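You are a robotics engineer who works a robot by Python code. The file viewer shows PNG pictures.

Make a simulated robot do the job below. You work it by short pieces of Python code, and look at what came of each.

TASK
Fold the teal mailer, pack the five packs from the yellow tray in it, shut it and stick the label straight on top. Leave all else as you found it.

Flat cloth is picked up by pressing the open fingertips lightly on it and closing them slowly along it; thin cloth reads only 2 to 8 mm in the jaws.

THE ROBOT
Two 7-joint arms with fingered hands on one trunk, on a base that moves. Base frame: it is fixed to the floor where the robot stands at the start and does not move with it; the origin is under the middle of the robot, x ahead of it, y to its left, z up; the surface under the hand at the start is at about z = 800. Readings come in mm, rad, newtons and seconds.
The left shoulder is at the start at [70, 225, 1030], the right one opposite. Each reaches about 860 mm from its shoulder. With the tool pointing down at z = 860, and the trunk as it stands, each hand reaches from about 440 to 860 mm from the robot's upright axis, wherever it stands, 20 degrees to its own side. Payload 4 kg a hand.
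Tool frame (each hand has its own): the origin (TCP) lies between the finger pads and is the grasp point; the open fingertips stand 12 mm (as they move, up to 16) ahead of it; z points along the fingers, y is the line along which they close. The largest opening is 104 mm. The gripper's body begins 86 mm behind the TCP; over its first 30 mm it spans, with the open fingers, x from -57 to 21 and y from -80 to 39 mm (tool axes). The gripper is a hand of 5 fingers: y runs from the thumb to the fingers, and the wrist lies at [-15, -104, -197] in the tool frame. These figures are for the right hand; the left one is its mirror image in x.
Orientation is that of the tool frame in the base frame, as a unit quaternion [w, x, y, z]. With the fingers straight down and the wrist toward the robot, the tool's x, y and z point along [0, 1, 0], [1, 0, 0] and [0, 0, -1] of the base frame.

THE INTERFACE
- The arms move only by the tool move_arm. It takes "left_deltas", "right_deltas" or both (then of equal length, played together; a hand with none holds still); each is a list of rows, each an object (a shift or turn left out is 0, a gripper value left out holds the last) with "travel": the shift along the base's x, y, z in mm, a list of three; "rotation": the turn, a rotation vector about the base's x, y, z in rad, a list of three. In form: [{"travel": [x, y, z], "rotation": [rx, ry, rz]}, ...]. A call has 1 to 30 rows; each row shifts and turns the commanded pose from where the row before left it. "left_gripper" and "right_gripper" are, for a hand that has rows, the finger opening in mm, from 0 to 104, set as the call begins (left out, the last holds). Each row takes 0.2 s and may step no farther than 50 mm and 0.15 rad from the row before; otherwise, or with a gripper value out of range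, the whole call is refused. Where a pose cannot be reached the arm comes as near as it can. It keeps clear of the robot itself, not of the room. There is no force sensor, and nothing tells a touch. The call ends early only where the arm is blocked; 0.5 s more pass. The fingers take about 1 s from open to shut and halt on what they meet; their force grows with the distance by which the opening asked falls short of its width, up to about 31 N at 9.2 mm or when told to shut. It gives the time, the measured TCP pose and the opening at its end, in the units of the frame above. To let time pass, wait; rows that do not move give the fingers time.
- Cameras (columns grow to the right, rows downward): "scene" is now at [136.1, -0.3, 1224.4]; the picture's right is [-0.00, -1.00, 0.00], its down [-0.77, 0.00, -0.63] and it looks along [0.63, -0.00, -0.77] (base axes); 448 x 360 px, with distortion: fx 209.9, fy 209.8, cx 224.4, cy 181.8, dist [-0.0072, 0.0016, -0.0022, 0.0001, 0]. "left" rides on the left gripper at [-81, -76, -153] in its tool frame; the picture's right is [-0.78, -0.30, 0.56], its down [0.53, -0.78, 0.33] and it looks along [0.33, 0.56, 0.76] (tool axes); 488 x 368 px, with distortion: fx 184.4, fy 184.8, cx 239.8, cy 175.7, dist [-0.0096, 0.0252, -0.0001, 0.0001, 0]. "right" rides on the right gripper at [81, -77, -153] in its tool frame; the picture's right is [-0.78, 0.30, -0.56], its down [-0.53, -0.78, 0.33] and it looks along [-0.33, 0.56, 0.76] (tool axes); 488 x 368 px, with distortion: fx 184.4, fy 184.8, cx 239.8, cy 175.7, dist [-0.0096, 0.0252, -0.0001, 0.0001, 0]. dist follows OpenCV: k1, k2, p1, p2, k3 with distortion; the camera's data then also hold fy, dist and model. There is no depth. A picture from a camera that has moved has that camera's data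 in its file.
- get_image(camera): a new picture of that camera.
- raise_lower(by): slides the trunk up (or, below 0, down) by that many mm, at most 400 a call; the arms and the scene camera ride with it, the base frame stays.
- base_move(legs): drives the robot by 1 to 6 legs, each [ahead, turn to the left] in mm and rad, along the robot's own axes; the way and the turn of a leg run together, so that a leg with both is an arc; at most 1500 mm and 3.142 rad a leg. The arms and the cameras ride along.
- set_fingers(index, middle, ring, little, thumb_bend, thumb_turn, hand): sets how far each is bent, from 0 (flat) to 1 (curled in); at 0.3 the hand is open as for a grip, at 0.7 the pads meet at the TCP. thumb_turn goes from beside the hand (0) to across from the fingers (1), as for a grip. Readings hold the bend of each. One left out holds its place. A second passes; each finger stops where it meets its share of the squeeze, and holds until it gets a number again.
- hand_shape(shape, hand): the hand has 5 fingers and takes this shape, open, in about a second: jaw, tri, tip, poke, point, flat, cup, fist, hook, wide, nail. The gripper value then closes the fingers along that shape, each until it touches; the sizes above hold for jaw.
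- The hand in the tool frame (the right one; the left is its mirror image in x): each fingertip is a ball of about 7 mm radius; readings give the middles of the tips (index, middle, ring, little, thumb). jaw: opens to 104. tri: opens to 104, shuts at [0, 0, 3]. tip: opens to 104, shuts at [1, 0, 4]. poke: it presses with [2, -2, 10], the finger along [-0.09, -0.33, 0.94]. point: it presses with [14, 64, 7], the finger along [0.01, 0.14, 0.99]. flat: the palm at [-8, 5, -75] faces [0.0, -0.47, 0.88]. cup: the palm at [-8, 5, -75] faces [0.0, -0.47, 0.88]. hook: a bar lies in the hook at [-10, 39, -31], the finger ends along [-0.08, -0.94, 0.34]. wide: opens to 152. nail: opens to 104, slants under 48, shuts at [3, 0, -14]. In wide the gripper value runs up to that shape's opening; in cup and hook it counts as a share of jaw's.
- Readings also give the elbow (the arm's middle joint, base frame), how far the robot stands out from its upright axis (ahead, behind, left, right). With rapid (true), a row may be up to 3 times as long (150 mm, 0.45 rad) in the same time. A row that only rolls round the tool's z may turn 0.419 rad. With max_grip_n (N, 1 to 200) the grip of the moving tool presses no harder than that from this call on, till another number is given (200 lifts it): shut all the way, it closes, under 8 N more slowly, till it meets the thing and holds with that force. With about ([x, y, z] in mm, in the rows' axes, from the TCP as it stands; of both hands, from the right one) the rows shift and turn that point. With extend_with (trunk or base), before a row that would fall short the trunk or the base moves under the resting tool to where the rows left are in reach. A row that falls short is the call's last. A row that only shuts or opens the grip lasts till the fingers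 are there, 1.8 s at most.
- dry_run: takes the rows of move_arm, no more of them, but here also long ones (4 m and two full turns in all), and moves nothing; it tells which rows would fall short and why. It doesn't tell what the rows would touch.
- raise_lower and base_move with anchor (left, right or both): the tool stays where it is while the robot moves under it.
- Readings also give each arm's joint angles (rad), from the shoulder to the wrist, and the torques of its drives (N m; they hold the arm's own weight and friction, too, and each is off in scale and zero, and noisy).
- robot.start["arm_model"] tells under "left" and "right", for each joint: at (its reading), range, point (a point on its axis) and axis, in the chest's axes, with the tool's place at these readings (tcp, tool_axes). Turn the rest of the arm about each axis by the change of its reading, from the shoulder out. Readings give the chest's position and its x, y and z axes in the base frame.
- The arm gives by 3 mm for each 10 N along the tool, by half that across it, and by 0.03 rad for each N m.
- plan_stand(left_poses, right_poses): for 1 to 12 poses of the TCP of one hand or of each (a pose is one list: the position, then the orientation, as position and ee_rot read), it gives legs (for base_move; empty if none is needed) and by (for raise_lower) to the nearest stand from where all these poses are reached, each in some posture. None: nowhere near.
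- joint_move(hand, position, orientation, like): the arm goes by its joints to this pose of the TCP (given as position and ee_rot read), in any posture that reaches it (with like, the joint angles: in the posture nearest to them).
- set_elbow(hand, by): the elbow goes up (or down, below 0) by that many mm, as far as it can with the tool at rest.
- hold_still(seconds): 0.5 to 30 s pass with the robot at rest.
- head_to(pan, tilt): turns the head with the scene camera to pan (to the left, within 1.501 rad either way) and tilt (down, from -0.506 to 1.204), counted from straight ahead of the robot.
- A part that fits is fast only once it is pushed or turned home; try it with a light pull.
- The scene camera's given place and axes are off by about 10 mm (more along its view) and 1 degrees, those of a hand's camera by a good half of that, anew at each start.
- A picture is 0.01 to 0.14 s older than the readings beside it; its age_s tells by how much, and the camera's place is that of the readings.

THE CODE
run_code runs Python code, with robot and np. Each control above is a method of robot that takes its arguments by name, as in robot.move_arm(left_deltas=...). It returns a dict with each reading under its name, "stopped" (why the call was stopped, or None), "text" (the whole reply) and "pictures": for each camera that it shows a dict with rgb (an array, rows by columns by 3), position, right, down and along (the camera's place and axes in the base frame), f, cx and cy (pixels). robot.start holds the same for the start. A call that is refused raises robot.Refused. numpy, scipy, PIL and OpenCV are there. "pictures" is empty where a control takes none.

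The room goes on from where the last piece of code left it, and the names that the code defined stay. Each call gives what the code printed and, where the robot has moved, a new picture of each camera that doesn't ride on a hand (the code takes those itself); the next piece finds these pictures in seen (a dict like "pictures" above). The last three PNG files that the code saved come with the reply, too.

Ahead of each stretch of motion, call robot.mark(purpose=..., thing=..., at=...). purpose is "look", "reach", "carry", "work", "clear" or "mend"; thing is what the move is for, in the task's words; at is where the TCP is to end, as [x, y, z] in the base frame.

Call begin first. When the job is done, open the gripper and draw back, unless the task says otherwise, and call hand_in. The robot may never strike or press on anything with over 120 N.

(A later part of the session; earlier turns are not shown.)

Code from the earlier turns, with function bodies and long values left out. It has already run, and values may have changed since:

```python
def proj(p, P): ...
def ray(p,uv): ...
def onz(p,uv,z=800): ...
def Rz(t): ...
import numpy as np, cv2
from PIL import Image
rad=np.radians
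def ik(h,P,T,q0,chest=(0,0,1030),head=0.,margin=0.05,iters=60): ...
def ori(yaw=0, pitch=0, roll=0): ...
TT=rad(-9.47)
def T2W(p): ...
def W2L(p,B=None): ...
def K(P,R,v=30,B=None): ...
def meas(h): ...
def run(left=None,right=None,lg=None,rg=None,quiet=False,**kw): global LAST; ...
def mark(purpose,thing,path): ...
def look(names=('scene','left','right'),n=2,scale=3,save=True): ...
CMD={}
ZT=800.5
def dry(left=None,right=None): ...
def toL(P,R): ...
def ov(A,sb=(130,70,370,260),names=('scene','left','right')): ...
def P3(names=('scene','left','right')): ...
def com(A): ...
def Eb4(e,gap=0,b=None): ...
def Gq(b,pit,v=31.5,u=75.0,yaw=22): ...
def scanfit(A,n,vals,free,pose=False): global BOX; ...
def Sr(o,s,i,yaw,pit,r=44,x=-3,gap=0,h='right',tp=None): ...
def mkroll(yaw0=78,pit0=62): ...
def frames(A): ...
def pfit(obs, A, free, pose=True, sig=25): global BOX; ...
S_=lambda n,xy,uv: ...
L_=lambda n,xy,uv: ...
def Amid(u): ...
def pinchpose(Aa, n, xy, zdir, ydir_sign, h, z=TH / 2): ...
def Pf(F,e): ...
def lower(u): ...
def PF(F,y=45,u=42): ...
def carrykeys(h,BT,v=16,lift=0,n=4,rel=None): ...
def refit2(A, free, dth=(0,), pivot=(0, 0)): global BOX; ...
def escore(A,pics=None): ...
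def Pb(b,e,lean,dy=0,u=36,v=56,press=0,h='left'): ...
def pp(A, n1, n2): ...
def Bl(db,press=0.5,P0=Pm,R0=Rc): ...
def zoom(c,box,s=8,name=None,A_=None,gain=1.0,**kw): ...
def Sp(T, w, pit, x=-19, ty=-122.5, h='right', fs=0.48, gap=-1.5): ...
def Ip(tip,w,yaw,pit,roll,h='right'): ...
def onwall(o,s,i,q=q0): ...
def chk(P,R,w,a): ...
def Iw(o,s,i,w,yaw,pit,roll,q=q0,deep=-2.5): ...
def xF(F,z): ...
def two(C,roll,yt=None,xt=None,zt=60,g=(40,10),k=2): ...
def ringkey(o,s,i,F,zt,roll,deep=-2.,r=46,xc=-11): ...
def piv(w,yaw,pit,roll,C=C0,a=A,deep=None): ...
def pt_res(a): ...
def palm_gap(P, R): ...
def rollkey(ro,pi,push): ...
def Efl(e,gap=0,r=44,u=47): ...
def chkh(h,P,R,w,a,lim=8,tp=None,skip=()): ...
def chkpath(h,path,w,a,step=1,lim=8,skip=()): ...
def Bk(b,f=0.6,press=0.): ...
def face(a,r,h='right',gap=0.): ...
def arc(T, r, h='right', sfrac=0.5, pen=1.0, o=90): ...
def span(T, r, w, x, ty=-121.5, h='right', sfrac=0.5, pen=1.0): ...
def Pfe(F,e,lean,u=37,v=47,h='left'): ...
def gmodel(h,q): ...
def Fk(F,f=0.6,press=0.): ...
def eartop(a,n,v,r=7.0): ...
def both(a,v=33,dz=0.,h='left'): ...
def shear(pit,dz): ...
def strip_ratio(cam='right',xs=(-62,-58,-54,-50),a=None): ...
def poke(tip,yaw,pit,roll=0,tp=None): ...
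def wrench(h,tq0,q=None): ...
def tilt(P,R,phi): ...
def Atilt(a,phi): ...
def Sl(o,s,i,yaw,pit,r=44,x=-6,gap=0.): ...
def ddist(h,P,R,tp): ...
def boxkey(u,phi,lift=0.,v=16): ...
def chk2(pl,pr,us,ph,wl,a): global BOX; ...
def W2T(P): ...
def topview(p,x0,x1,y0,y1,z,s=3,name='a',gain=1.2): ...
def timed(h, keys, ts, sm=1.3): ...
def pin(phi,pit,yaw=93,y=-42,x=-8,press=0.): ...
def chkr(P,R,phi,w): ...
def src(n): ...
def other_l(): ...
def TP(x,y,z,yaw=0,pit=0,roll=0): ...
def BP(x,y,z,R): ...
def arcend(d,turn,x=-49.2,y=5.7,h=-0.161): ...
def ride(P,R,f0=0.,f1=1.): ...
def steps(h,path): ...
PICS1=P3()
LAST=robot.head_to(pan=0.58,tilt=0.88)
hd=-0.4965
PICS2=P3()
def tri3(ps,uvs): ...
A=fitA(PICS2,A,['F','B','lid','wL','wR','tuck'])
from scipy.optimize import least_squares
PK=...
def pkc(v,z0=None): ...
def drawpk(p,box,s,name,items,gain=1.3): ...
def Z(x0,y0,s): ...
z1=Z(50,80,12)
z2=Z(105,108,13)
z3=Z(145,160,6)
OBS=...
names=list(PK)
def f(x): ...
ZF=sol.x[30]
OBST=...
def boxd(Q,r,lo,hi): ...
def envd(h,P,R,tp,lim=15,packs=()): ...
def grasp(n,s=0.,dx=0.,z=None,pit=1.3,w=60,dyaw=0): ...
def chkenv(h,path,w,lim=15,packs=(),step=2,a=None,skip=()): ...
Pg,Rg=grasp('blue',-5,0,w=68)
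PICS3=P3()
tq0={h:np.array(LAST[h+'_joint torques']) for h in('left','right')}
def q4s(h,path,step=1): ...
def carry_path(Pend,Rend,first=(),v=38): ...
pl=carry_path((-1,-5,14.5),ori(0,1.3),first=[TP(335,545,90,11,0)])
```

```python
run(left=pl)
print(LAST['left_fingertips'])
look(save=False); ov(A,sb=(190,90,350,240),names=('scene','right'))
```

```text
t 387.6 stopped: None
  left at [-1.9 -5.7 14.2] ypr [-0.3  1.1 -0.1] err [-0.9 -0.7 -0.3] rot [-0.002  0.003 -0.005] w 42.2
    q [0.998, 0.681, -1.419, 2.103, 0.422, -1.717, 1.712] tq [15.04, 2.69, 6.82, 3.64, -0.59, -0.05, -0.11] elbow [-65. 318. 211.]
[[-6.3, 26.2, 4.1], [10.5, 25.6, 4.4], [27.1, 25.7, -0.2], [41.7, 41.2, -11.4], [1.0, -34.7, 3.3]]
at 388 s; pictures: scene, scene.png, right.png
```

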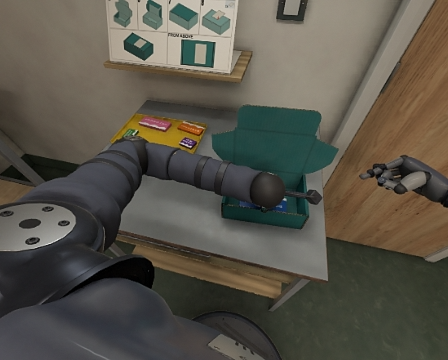

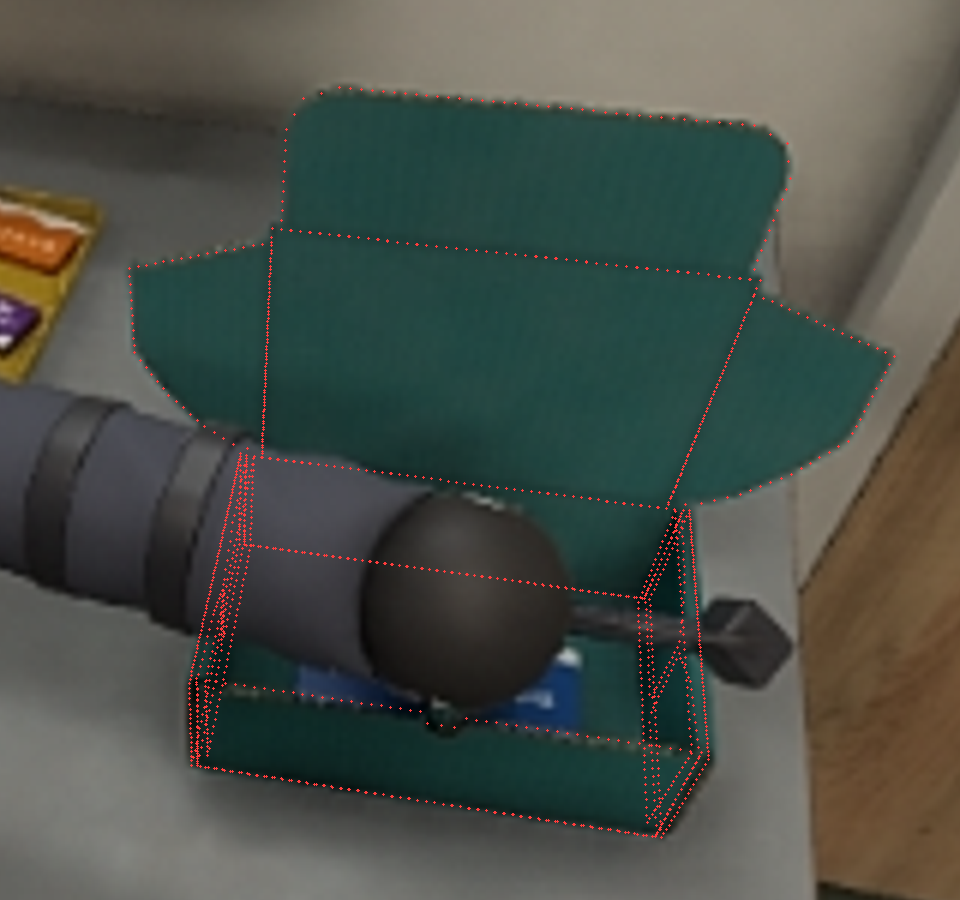

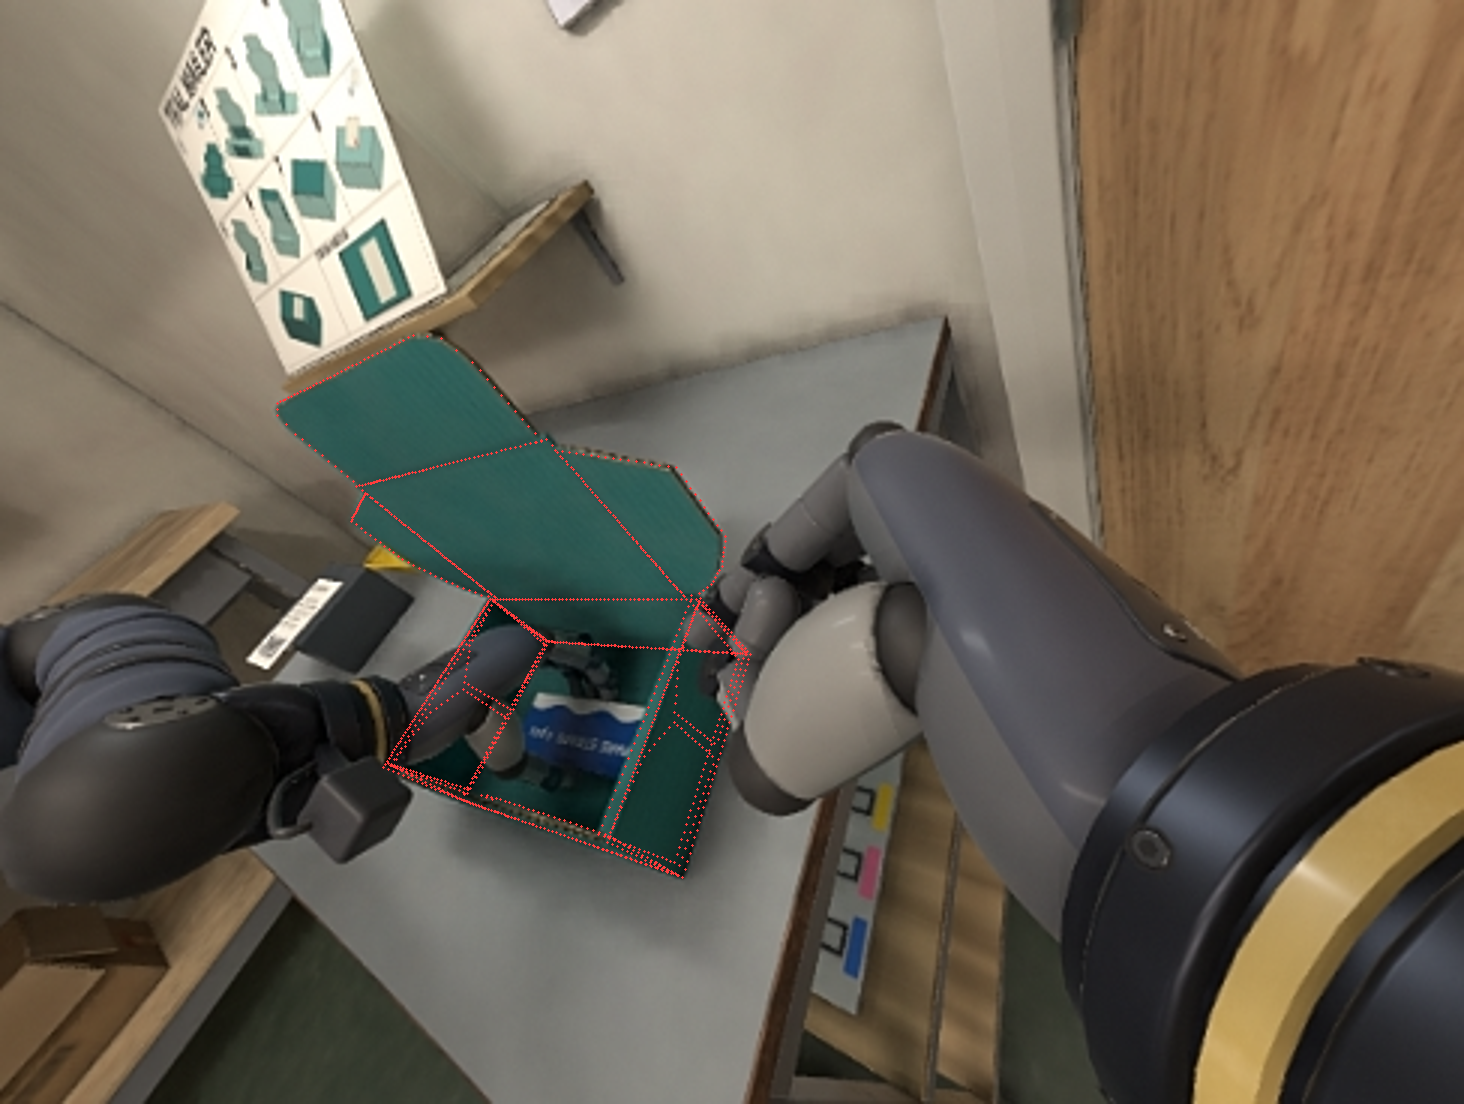

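```python
z4=Z(90,120,5); z5=Z(170,40,5); L3=PICS3[1]
for z in (10,13,16,19):
    w=lambda p,uv:W2T(onz(p,uv,ZT+z))[:2].round(1)
    print(z,'front ridge L3',w(L3,z4(700,812)),w(L3,z4(1150,752)),'L1',w(PICS1[1],z3(640,675)),'scene',w(PICS2[0],z2(900,583)),w(PICS1[0],z1(1000,508)),'| back sil L3',w(L3,z5(400,390)),w(L3,z5(900,80)),'scene',w(PICS2[0],z2(880,140)),'| right ridge L3',w(L3,z5(1200,208)),'L1',w(PICS1[1],z3(750,308)),'scene',w(PICS2[0],z2(1225,440)))
w=lambda uv,z:W2T(onz(L3,uv,ZT+z))[:2].round(1)
print('orange top',[w(z5(*q),ZF+9.5) for q in [(563,313),(1077,95),(1135,282),(570,465)]])
print('pink top',[w(z5(*q),ZF+10.8) for q in [(430,463),(437,635),(250,535)]])
print('purple top',[w(z5(*q),ZF+9) for q in [(900,528),(927,745)]])
zoom('left',(120,120,360,320),5,'zl',gain=1.3)
im=Image.fromarray(np.clip(L3['rgb'][40:170,190:420]*1.3,0,255).astype(np.uint8)).resize((230*6,130*6),Image.BICUBIC); im.save('rim.png')
```

```text
10 front ridge L3 [318.4 678.5] [318.6 581.8] L1 [320.3 554.2] scene [324.2 532. ] [320.  516.3] | back sil L3 [524.3 617.4] [525.2 481.6] scene [524.4 622.3] | right ridge L3 [455.4 459.5] L1 [380.  463.2] scene [405.6 461.1]
13 front ridge L3 [318.4 676.1] [318.6 581.1] L1 [319.3 552.5] scene [321.4 530.2] [316.6 514.6] | back sil L3 [521. 616.] [521.8 482.5] scene [520.4 620. ] | right ridge L3 [453.2 460.7] L1 [378.3 462.5] scene [402.3 459.6]
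16 front ridge L3 [318.4 673.8] [318.6 580.4] L1 [318.2 550.9] scene [318.5 528.4] [313.1 512.8] | back sil L3 [517.6 614.7] [518.4 483.4] scene [516.5 617.7] | right ridge L3 [451. 462.] L1 [376.6 461.8] scene [399.  458.2]
19 front ridge L3 [318.5 671.4] [318.6 579.6] L1 [317.1 549.3] scene [315.7 526.6] [309.7 511.1] | back sil L3 [514.2 613.4] [515.  484.4] scene [512.5 615.4] | right ridge L3 [448.7 463.3] L1 [375.  461.1] scene [395.6 456.8]
orange top [array([512.7, 566.1]), array([490.3, 463.1]), array([444.3, 473.4]), array([466.2, 575.8])]
pink top [array([487.9, 610.7]), array([436.6, 618.2]), array([498.1, 673.3])]
purple top [array([416.5, 521.2]), array([375.4, 532.4])]
at 388 s; pictures: zl.png, rim.png
```

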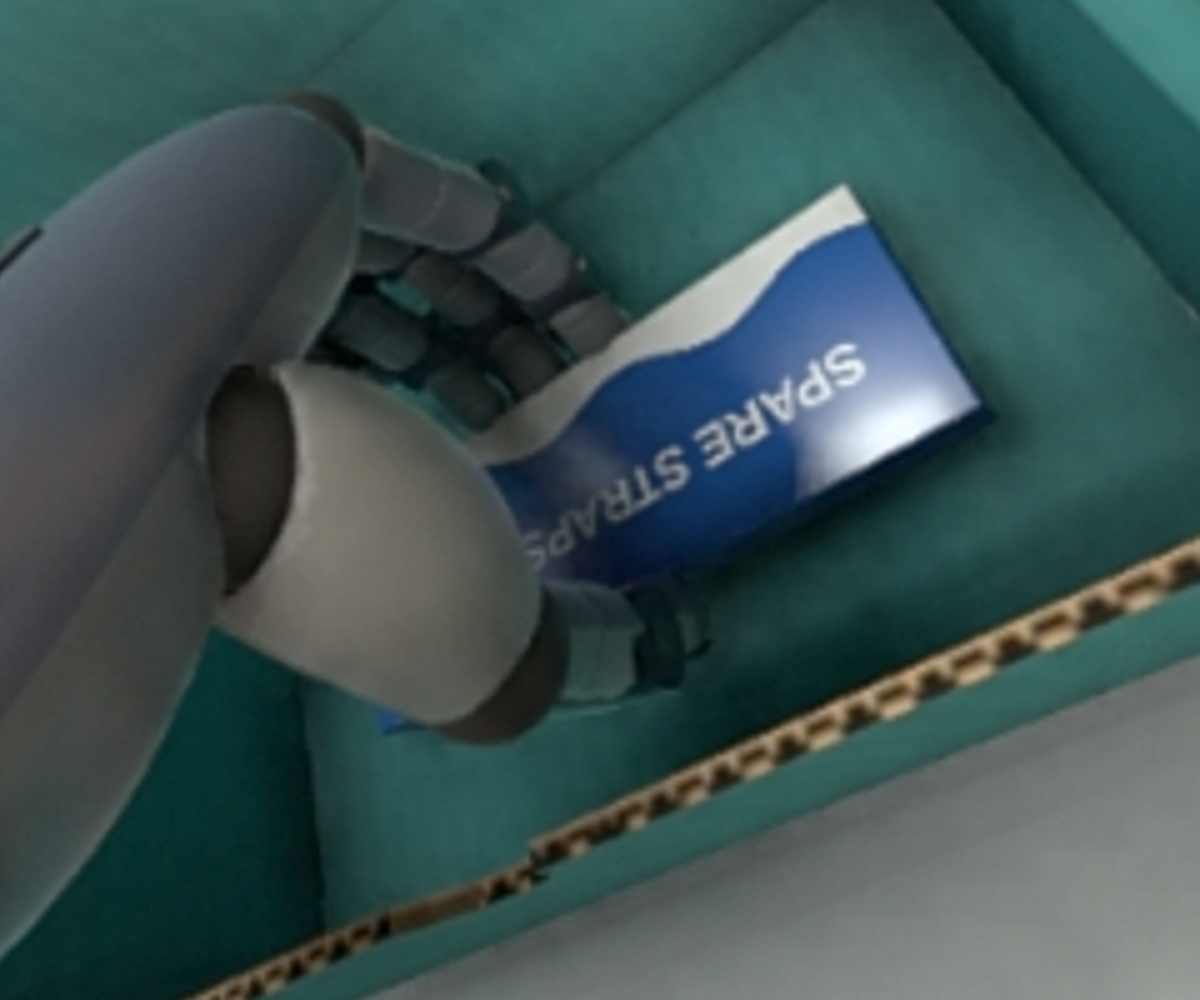

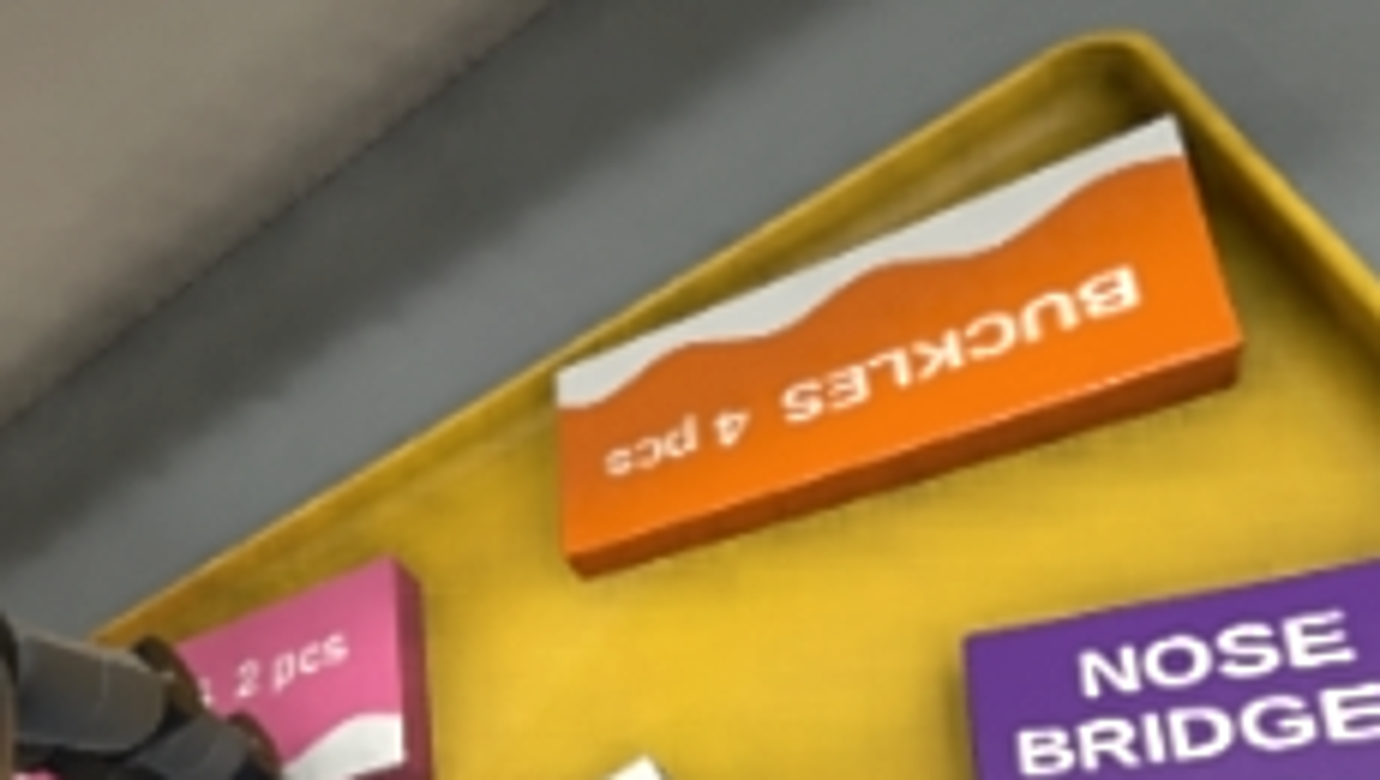

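```python
z6=Z(190,40,6)
VW=[PICS1[0],PICS2[0],PICS1[1],L3]
OBS['orange'].append((3,z6,{6:(556,373),5:(1172,115),4:(1243,340),7:(566,556),3:(582,578),0:(1237,384)}))
OBS['pink'].append((3,z5,{5:(430,463),4:(437,635),0:(460,652),1:(452,482)}))
OBS['purple'].append((3,z5,{6:(900,528),7:(927,745),3:(932,760)}))
OBS['blue'].append((3,z5,{5:(638,630),4:(762,833),0:(775,845)}))
def f(x):
    r=[]; off=x[31:39].reshape(4,2)
    for k,n in enumerate(names):
        C=pkc(x[6*k:6*k+6],x[30])
        for vi,zz,cs in OBS[n]:
            for i,XY in cs.items(): r+=list((proj(VW[vi],C[i:i+1])[0]+off[vi]-zz(*XY))/0.35)
    return np.r_[r,x[31:39]/0.4,(x[30]-4.3)/0.7]
sol=least_squares(f,np.r_[np.concatenate([PK[n] for n in names]),4.3,np.zeros(8)],loss='soft_l1')
for k,n in enumerate(names): PK[n]=sol.x[6*k:6*k+6]; print(n,PK[n].round(1))
print(sol.x[30:].round(2),np.sqrt(np.mean(sol.fun**2))*0.35); ZF=sol.x[30]
OBST.update({'rimB':np.array([[514,462,0],[518,801,16.]]),'rimF':np.array([[316,462,0],[321,801,16.]]),'rimR':np.array([[316,459,0],[518,463.5,16.]]),'rimL':np.array([[316,796,0],[518,801,16.]])})
def out_path(Ph,Rh,mid=(),v=40):
    P0,R0=toL(*CMD['left'])
    ks=[K(P0,R0),K(P0+[-1,0,12],R0),BP(-4,P0[1]+4,84,R0),BP(-12,P0[1]+45,104,ori(2,0)),BP(-20,110,106,ori(8,-7)),BP(-18,210,106,ori(10,-10)),BP(35,300,104,ori(6,-7))]+list(mid)+[(Ph,Rh)]
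    Ps=[k[0] for k in ks]; vs=[10,26,30]+[v]*(len(ks)-5)+[26]; ts=2+np.r_[0,np.cumsum([max(1.,np.linalg.norm(b-a)/u) for a,b,u in zip(Ps,Ps[1:],vs)])]
    return timed('left',ks,ts,sm=2)
Pg,Rg=grasp('pink',-25,-3,w=63)
pl=out_path(Pg+Rz(TT)@[-8,0,34],Rg,mid=[TP(400,590,68,-5,0)]); print(len(pl),steps('left',pl)); chkenv('left',pl,60,18,step=1,skip=('base',)); print(q4s('left',pl)); dry(left=pl)
```

```text
pink [470.8 678.6  -8.5  51.5 131.3  11.2]
orange [477.5 519.5 -12.6  47.2 104.2   9.4]
blue [378.8 636.1  11.4  49.9 140.2   8.6]
purple [388.  500.5 -15.4  42.1  54.6   8.7]
green [383.3 746.3  -2.8  55.2  40.8   9.3]
[ 5.06 -0.15  0.21 -0.16  0.06 -0.17  0.46 -0.12 -0.23] 0.2880720650158101
25 (40.0, 0.072)
0 [184. 180.  15.] ['F~tmcp 9', 'B~pip1 8', 'TABLE~tip4 4']
1 [184. 180.  15.] ['F~tmcp 9', 'B~pip1 8', 'TABLE~tip4 4']
2 [184. 180.  18.] ['F~tmcp 8', 'B~pip1 8', 'lid~pip2 18', 'TABLE~tip4 6']
3 [184. 180.  28.] ['F~tmcp 7', 'B~pip1 9', 'lid~pip1 12', 'TABLE~tip4 17']
4 [183. 181.  48.] ['F~tmcp 12', 'B~pip1 11', 'lid~pip1 10']
5 [181. 186.  72.] ['F~tip_ip 15', 'lid~pip1 12']
6 [177. 201.  91.] ['lid~pip1 15']
8 [163. 265. 106.] ['sL~tip1 18', 'iL~tip1 18']
9 [158. 304. 106.] ['oL~tip0 17', 'sL~tip0 17']
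2.10 2.10 2.10 2.12 2.15 2.19 2.24 2.31 2.36 2.39 2.42 2.42 2.38 2.31 2.21 2.08 1.94 1.78 1.61 1.43 1.25 1.09 0.91 0.76 0.70
dry 25 rows: every row is in reach
at 388 s; pictures: scene
```

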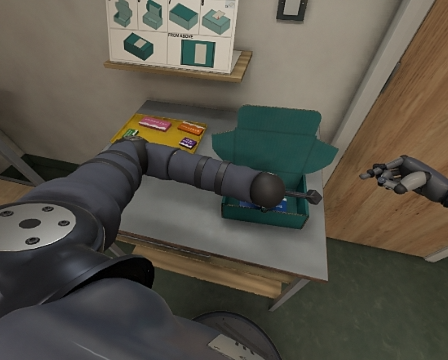

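```python
mark('reach','pink pack',[(Pg,Rg)])
run(left=pl,lg=62)
LAST=robot.hand_shape(shape='tri',hand='left')
TRI_OPEN=np.array(LAST['left_fingertips']); print(TRI_OPEN,LAST['left_gripper_width'],W2T(meas('left')[0]))
look(n=4,save=False); PICS4=P3()
drawpk(PICS4[1],(120,90,360,300),5,'zl',[pkc(v) for v in PK.values()]); ov(A,sb=(100,90,350,240),names=('scene',))
```

```text
t 394.0 stopped: None
  left at [301.7 451.   48.1] ypr [-12.4   1.1   0.1] err [ 0.4  0.5 -1.4] rot [ 0.002  0.004 -0.002] w 62.6
    q [1.033, 1.131, -0.997, 0.703, 1.616, -0.827, -0.41] tq [16.05, 12.6, 5.99, 2.07, 0.01, 0.87, -0.04] elbow [-106.  445.  284.]
[[ -9.1  56.5   3.1]
 [  9.5  58.    3.8]
 [ 25.2  -7.3 -49.5]
 [ 35.8 -10.2 -57. ]
 [  0.4 -58.9   2. ]] 96.7 [456.465 654.928  48.6  ]
at 395 s; pictures: scene, zl.png, scene.png
```

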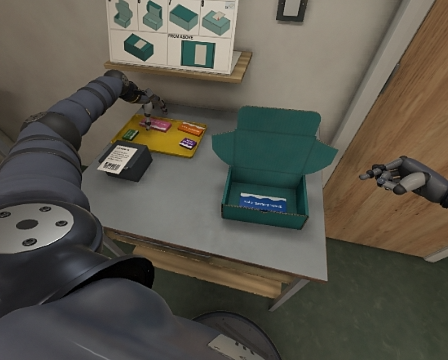

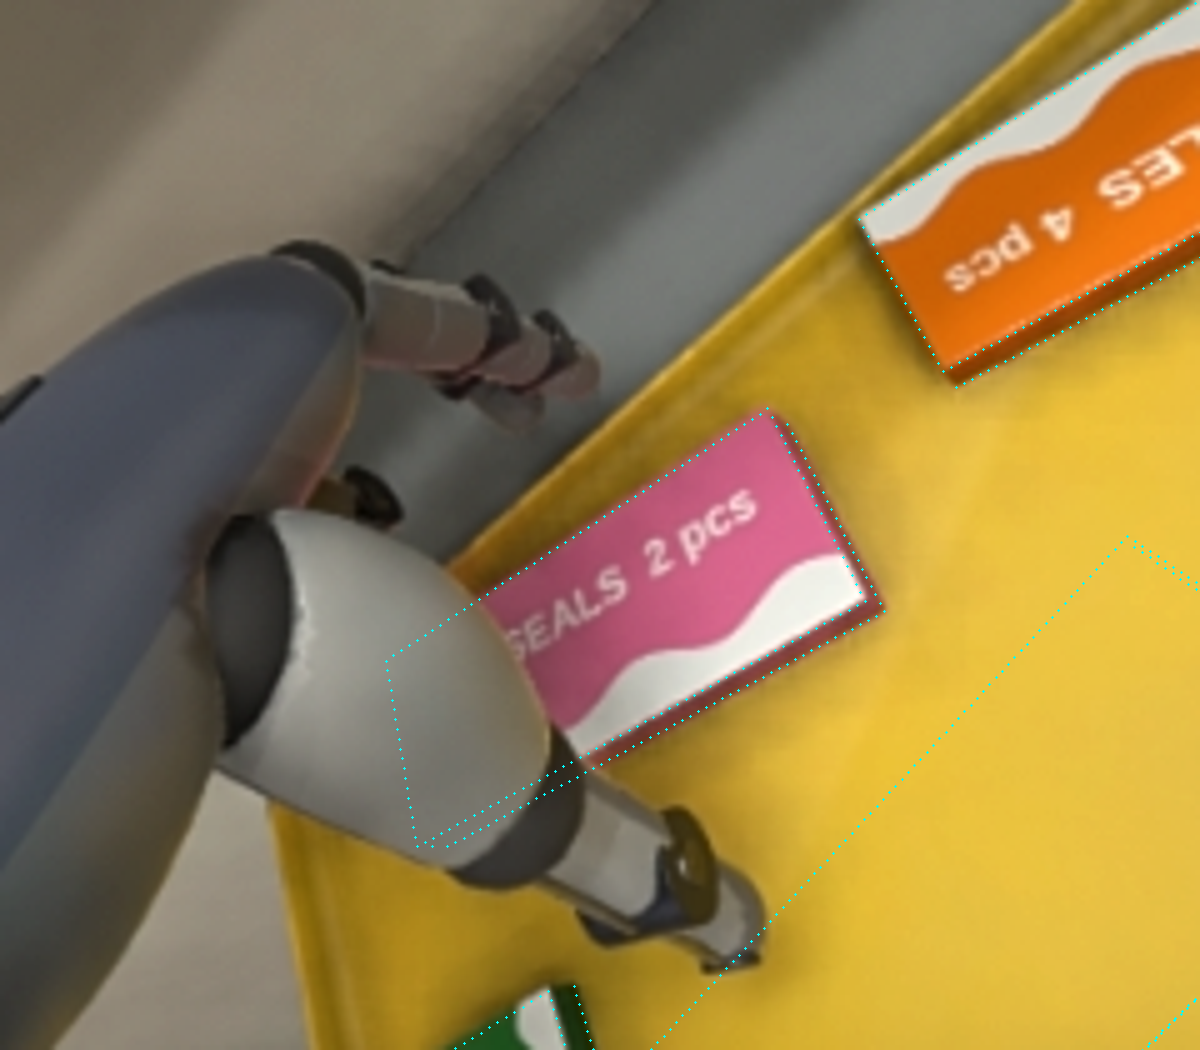

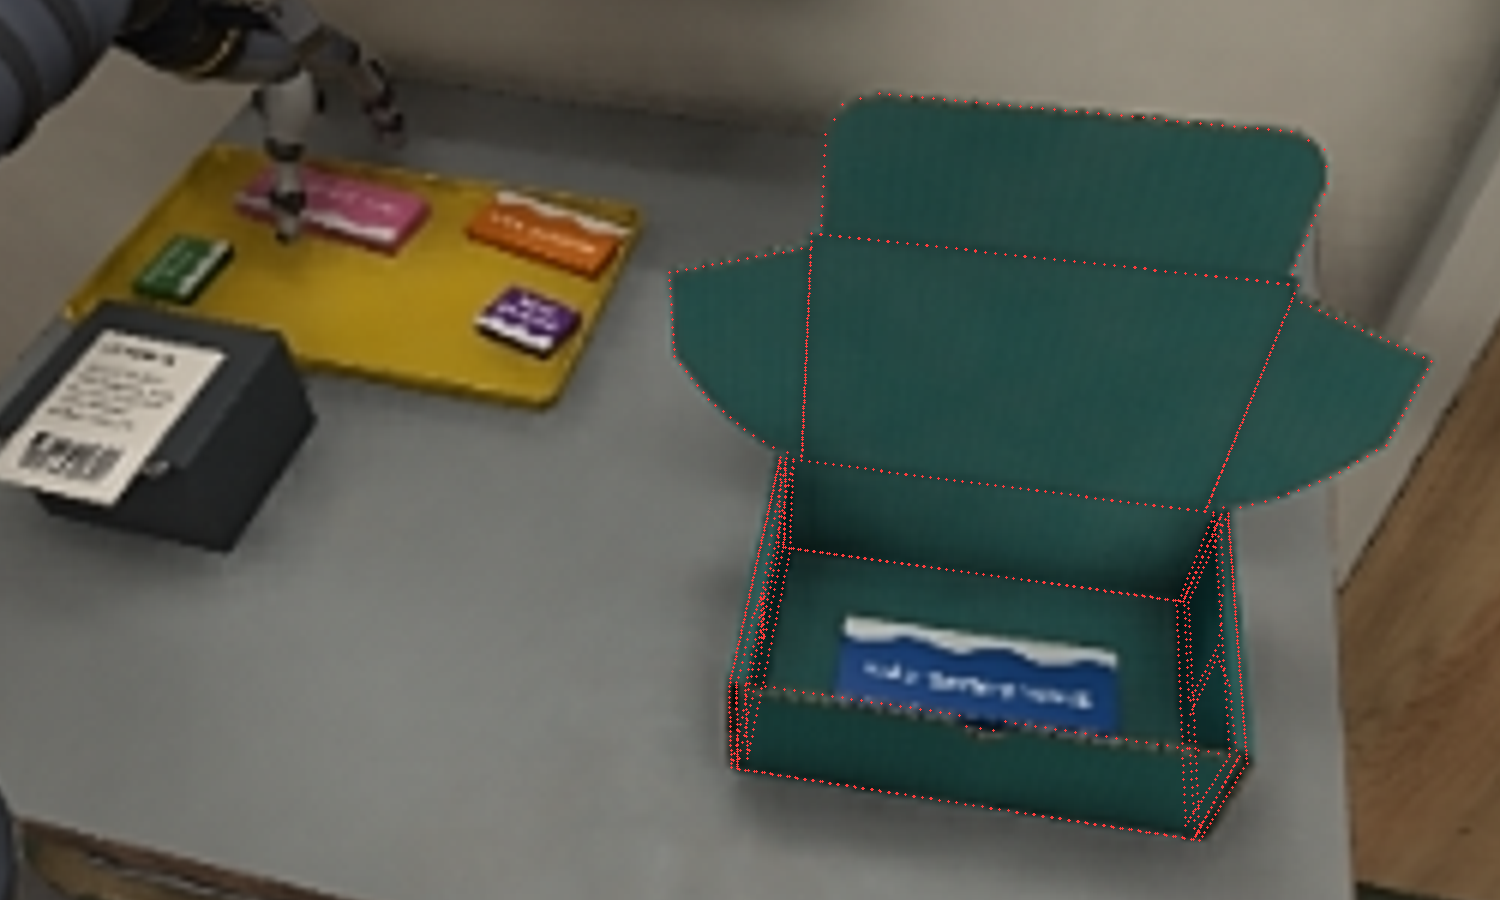

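```python
def tri_tp(w,h='left'):
    t=np.array([[-9,w/2+6.8,3.4],[9.3,w/2+7.1,4.1],[25.2,-7.3,-49.5],[35.8,-10.2,-57],[0.2,-(w/2+7.7),2.5]])
    return t if h=='left' else t*[-1,1,1]
def grasp3(n,s=0.,gap=2.5,w=None,z=0.,pit=1.3,dyaw=0):
    x,y,a,wx,wy,hh=PK[n]; w=wx+7.5 if w is None else w; R=ori(a+dyaw,pit); tp=tri_tp(w); low=(tp@R.T)[:,2].min()-7
    dx=wx/2+7+gap-tp[:2,1].mean(); P=np.array([x,y,0])+Rz(rad(a))@[dx,s,0]; P[2]=4.6-low+z
    return T2W(P+[0,0,.5]),Rz(TT)@R,w
def ttips(h): P,R=meas(h); return np.array([W2T(t) for t in np.array(LAST[h+'_fingertips'])@R.T+P])
Pg,Rg,w=grasp3('pink',-25); print(W2T(Pg),w,envd('left',Pg,Rg,tri_tp(w),12,['pink','green']))
pl=timed('left',[(Pg+[0,0,18],Rg)],[3.5],sm=1.5)
run(left=pl,lg=round(w)); print(LAST['left_fingertips']); print(ttips('left').round(1))
P,R=meas('left'); print(envd('left',P-[0,0,15],R,np.array(LAST['left_fingertips']),12,['pink']))
```

```text
[465.945 654.056  15.443] 58.96539374357146 ['rimB~dip1 1.0', 'pink~tip0 2.4']
t 396.4 stopped: None
  left at [310.6 448.6  32.6] ypr [-12.4   1.1   0.1] err [-0.4 -0.9 -0.3] rot [ 0.002  0.004 -0.002] w 58.2
    q [1.054, 1.047, -0.977, 0.559, 1.628, -0.824, -0.504] tq [17.29, 11.78, 4.96, 2.33, 0.03, 0.83, -0.09] elbow [-91. 420. 277.]
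[[-7.1, 37.1, 4.3], [9.1, 35.8, 4.3], [25.0, -7.2, -55.9], [36.0, -8.4, -61.9], [-0.9, -35.1, 2.9]]
[[501.3 640.5  29.5]
 [502.4 656.7  29.5]
 [461.2 679.   88.9]
 [461.6 690.   94.9]
 [430.8 657.5  29.6]]
['rimB~dip1 3.3', 'pink~tip1 1.8']
at 396 s; pictures: scene
```

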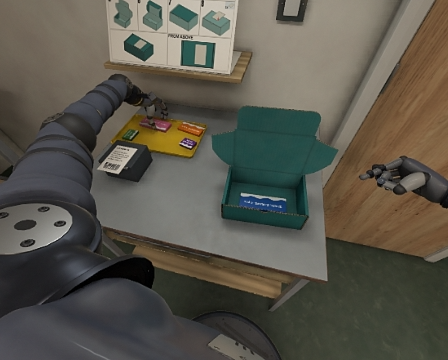

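```python
tq0={h:np.array(LAST[h+'_joint torques']) for h in('left','right')}
Pg=Pg+Rz(TT)@[0.5,0,1.5]
run(left=timed('left',[(Pg,Rg)],[2.5],sm=1.5)); print(wrench('left',tq0['left']),ttips('left').round(1)[[0,1,4]])
zc=W2T(meas('left')[0])[2]
if zc<20.5:
    run(left=[CMD['left']]*2,lg=0,max_grip_n=12); print(LAST['left_fingertips'])
    if LAST['left_gripper_width']>35:
        mark('carry','pink pack',[BP(-1,-25,24,ori(0,1.3))])
        run(left=timed('left',[(Pg+Rz(TT)@[-2,0,8],Rg),(Pg+Rz(TT)@[-14,-3,28],Rg)],[1.3,3.3],sm=1.5)); print(LAST['left_fingertips'])
look(save=False); drawpk(P3()[1],(120,90,360,300),5,'zl',[pkc(v) for v in PK.values()])
```

```text
t 397.7 stopped: None
  left at [311.5 449.3  16.6] ypr [-12.4   1.1   0. ] err [ 0.  -0.2  0.2] rot [ 0.001  0.003 -0.002] w 58.9
    q [1.038, 1.011, -0.958, 0.496, 1.646, -0.805, -0.559] tq [16.33, 11.44, 4.31, 2.6, 0.01, 0.76, -0.06] elbow [-88. 412. 268.]
[-0.3  0.6  2. ] [[502.2 641.2  13.5]
 [503.3 657.5  13.5]
 [430.  658.9  13.2]]
t 399.0 stopped: None
  left at [312.7 448.3  16. ] ypr [-12.3   1.1   0.1] err [ 1.2 -1.2 -0.4] rot [0.002 0.004 0.001] w 46.2
    q [1.04, 1.009, -0.958, 0.494, 1.646, -0.805, -0.56] tq [17.47, 11.74, 4.9, 2.16, 0.14, 0.77, -0.06] elbow [-86. 415. 272.]
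[[-8.4, 29.5, 3.6], [7.7, 29.3, 4.3], [25.3, -7.2, -59.1], [35.9, -8.1, -63.7], [-0.3, -31.6, 3.4]]
t 400.3 stopped: None
  left at [297.4 446.8  45.1] ypr [-12.4   1.1  -0.1] err [ 0.1 -0.6  0.7] rot [-0.     0.004 -0.001] w 45.7
    q [0.993, 1.145, -0.974, 0.745, 1.607, -0.812, -0.382] tq [15.94, 12.37, 6.99, 1.8, 0.1, 0.79, -0.13] elbow [-106.  444.  281.]
[[-8.2, 28.3, 3.6], [9.0, 28.9, 4.5], [25.4, -5.0, -66.1], [37.2, -5.0, -71.2], [-0.3, -31.6, 3.4]]
at 400 s; pictures: scene, zl.png
```

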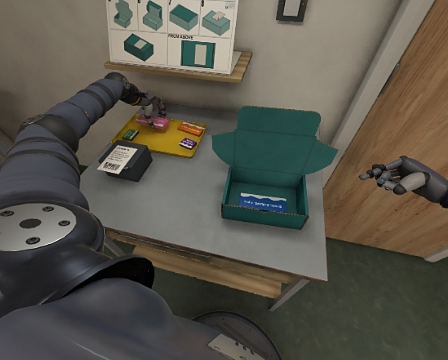

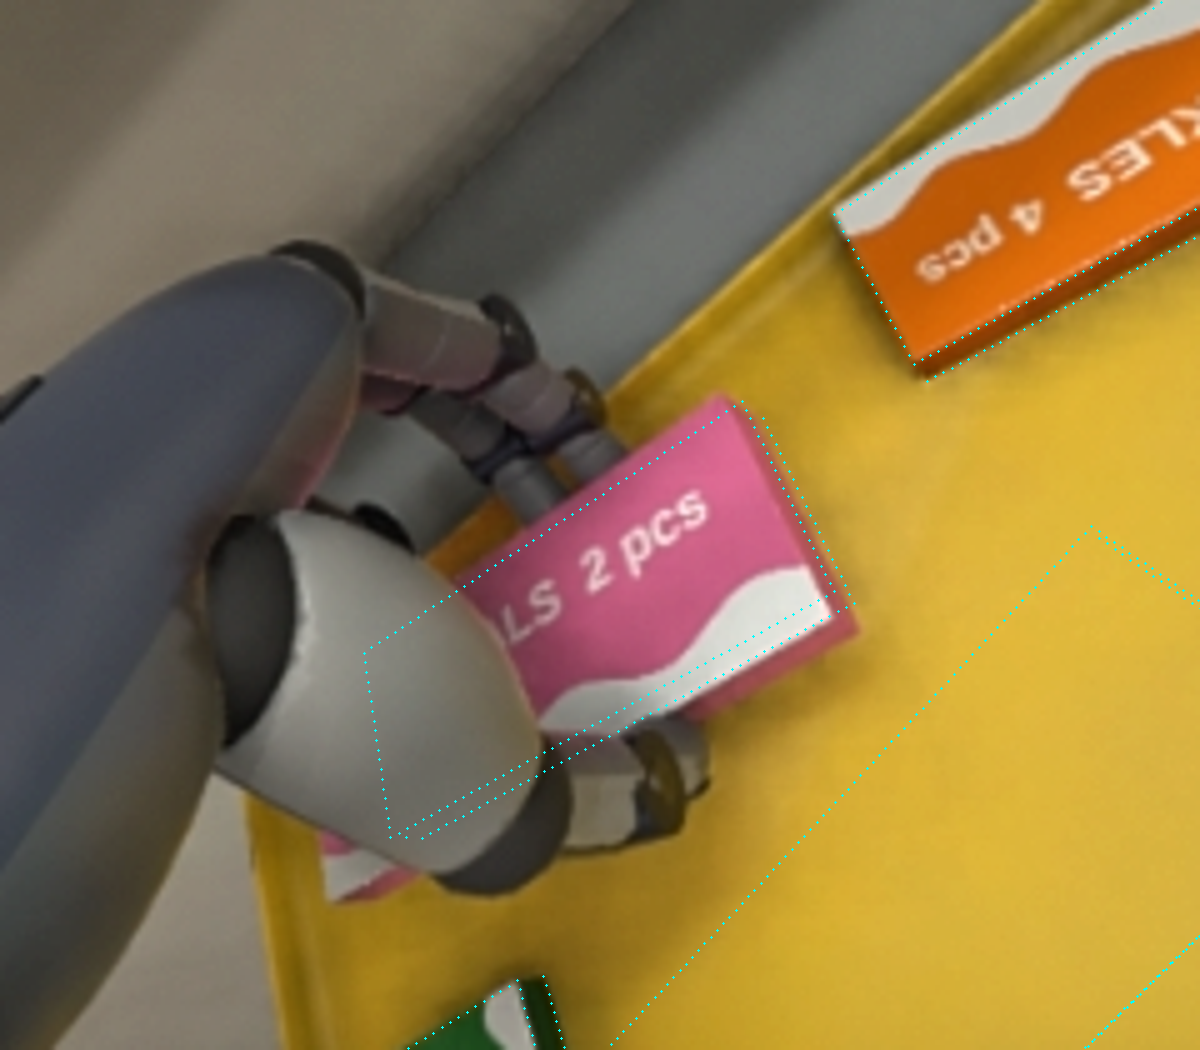

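```python
def intool(uv,z,h='left'):
    p=P3()[1 if h=='left' else 2]; P,R=meas(h); o=(p['position']-P)@R; d=ray(p,uv)@R; return (o+d*(z-o[2])/d[2]).round(1)
z7=Z(120,90,5)
print([intool(z7(*q),0.7) for q in [(830,613),(718,395),(328,903)]],intool(z7(860,630),11.9))
sc=P3()[0]; zz=Z(100,90,6)
print('blue top in box',[W2L(onz(PICS4[0],zz(*q),ZT+2.3+8.3)).round(1) for q in [(846,616),(1117,653)]])
pl=carry_path((-3,-25,23.5),ori(0,1.3),first=[TP(400,590,78,-4,0)]); print(len(pl),steps('left',pl)); chkenv('left',pl,48,15,step=1); print(q4s('left',pl)); dry(left=pl)
```

```text
[array([-40.1, -25.5,   0.7]), array([-38.7,  24.8,   0.7]), array([ 89.9, -28.7,   0.7])] [-40.6 -27.   11.9]
blue top in box [array([23. , 68.5, 10.6]), array([ 23.6, -72.5,  10.6])]
25 (38.0, 0.081)
19 [183. 163.  63.] ['lid~pip1 14']
20 [183. 161.  45.] ['F~tmcp 11', 'B~pip1 13', 'lid~pip1 13']
21 [184. 160.  33.] ['F~tmcp 8', 'B~pip1 13', 'lid~pip1 14']
22 [184. 160.  27.] ['base~tip4 13', 'F~tmcp 9', 'B~pip1 13']
23 [184. 160.  24.] ['base~tip4 11', 'F~tmcp 9', 'B~pip1 13', 'TABLE~tip4 13']
24 [184. 160.  24.] ['base~tip4 10', 'F~tmcp 9', 'B~pip1 13', 'TABLE~tip4 13']
0.85 1.05 1.28 1.47 1.65 1.81 1.95 2.09 2.21 2.31 2.37 2.41 2.41 2.38 2.35 2.31 2.27 2.21 2.16 2.13 2.10 2.08 2.07 2.07 2.07
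dry 25 rows: every row is in reach
at 400 s; pictures: scene
```

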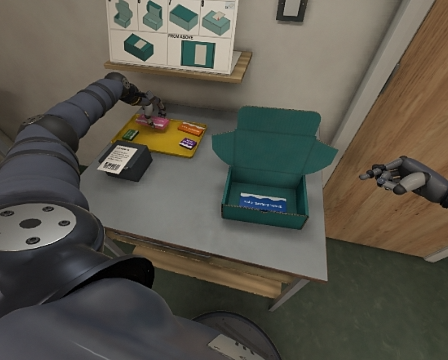

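```python
pl=carry_path((-1.5,-26,23.5),ori(0,1.3),first=[TP(400,590,78,-4,0)])
tq0={h:np.array(LAST[h+'_joint torques']) for h in('left','right')}
run(left=pl); print(LAST['left_fingertips'])
look(save=False); zoom('left',(90,90,360,330),4,'zl',gain=1.3)
Pg,Rg,w=grasp3('orange',-27,gap=2.3); print(W2T(Pg),w,envd('left',Pg,Rg,tri_tp(w),12,['orange','purple']))
for s in (-22,-25,-30): P_,R_,w_=grasp3('orange',s,gap=2.3); print(s,envd('left',P_,R_,tri_tp(w_),12,['orange','purple']))
```

```text
t 405.4 stopped: None
  left at [ -2.2 -26.3  25.9] ypr [-0.3  1.3 -0.1] err [-0.7 -0.3  2.4] rot [-0.002 -0.    -0.005] w 44.1
    q [1.033, 0.613, -1.422, 2.065, 0.447, -1.754, 1.719] tq [14.88, 2.65, 5.78, 2.18, -0.46, -0.02, -0.1] elbow [-57. 295. 214.]
[[-8.2, 28.3, 3.6], [9.0, 28.9, 4.5], [25.5, -4.5, -64.5], [37.2, -5.0, -71.2], [1.1, -30.9, 3.7]]
[470.211 493.491  15.418] 54.65575019071751 ['rimB~dip1 0.6', 'rimR~dip0 6.0', 'orange~tip0 2.2']
-22 ['rimB~tip1 -0.0', 'rimR~dip0 9.9', 'orange~tip0 2.2']
-25 ['rimB~dip1 0.6', 'rimR~dip0 7.5', 'orange~tip0 2.2']
-30 ['rimB~dip1 0.6', 'rimR~tip0 3.8', 'orange~tip0 2.2']
at 405 s; pictures: scene, zl.png
```

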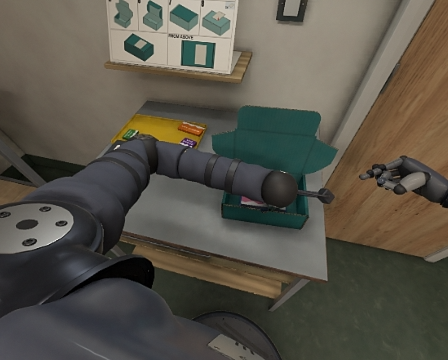

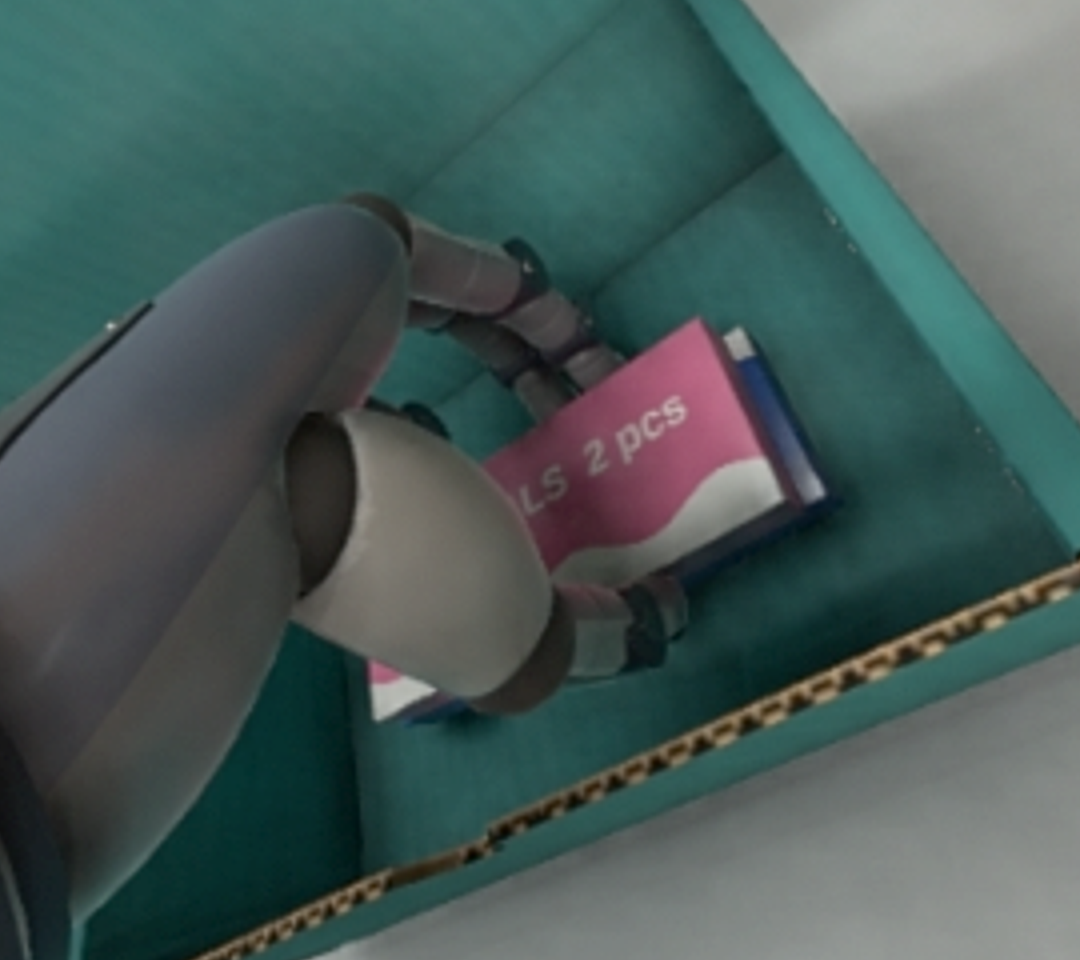

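```python
Pg,Rg,w=grasp3('orange',-28,gap=2.2,z=1.2)
pl=out_path(Pg+[0,0,17],Rg,mid=[TP(380,480,82,-6,0),(Pg+Rz(TT)@[-12,0,36],Rg)]); print(len(pl),steps('left',pl)); chkenv('left',pl,55,12,step=1,skip=('base',),packs=['purple'])
if dry(left=pl):
    mark('reach','orange pack',[(Pg,Rg)])
    run(left=pl,lg=55); print(LAST['left_fingertips']); print(ttips('left').round(1)[[0,1,4]])
    P,R=meas('left'); print(envd('left',P-[0,0,16],R,np.array(LAST['left_fingertips']),12,['orange']))
    look(n=3,save=False); drawpk(P3()[1],(120,90,360,300),5,'zl',[pkc(PK[n]) for n in('orange','purple')]); ov(A,sb=(100,90,350,240),names=('scene',))
```

```text
24 (40.0, 0.066)
0 [185. 159.  24.] ['F~tmcp 9', 'B~pip1 9']
1 [185. 159.  24.] ['F~tmcp 9', 'B~pip1 9']
2 [185. 159.  27.] ['F~tmcp 9', 'B~pip1 10']
3 [184. 159.  37.] ['F~tmcp 8', 'B~pip1 10', 'lid~pip1 11']
4 [184. 161.  57.] ['lid~pip1 11']
22 [468. 493.  36.] ['rimB~tip1 11.8']
23 [470. 493.  34.] ['rimB~tip1 8.8']
dry 24 rows: every row is in reach
t 412.0 stopped: None
  left at [304.3 287.   34.1] ypr [-16.1   1.1  -0. ] err [-0.  -1.1  1. ] rot [0.    0.004 0.004] w 56.1
    q [1.025, 1.03, -1.061, 1.037, 1.267, -0.796, 0.089] tq [19.62, 9.15, 7.6, 2.02, -0.24, 0.76, -0.02] elbow [-88. 419. 268.]
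[[-8.2, 35.1, 3.8], [9.8, 34.9, 4.0], [25.2, -7.5, -56.6], [35.5, -7.7, -62.2], [-0.2, -36.1, 3.7]]
[[502.5 475.9  31.5]
 [506.2 493.5  31.3]
 [434.7 498.9  30.2]]
['rimB~tip1 0.8', 'rimR~tip0 5.4', 'orange~tip1 3.2']
at 412 s; pictures: scene, zl.png, scene.png
```

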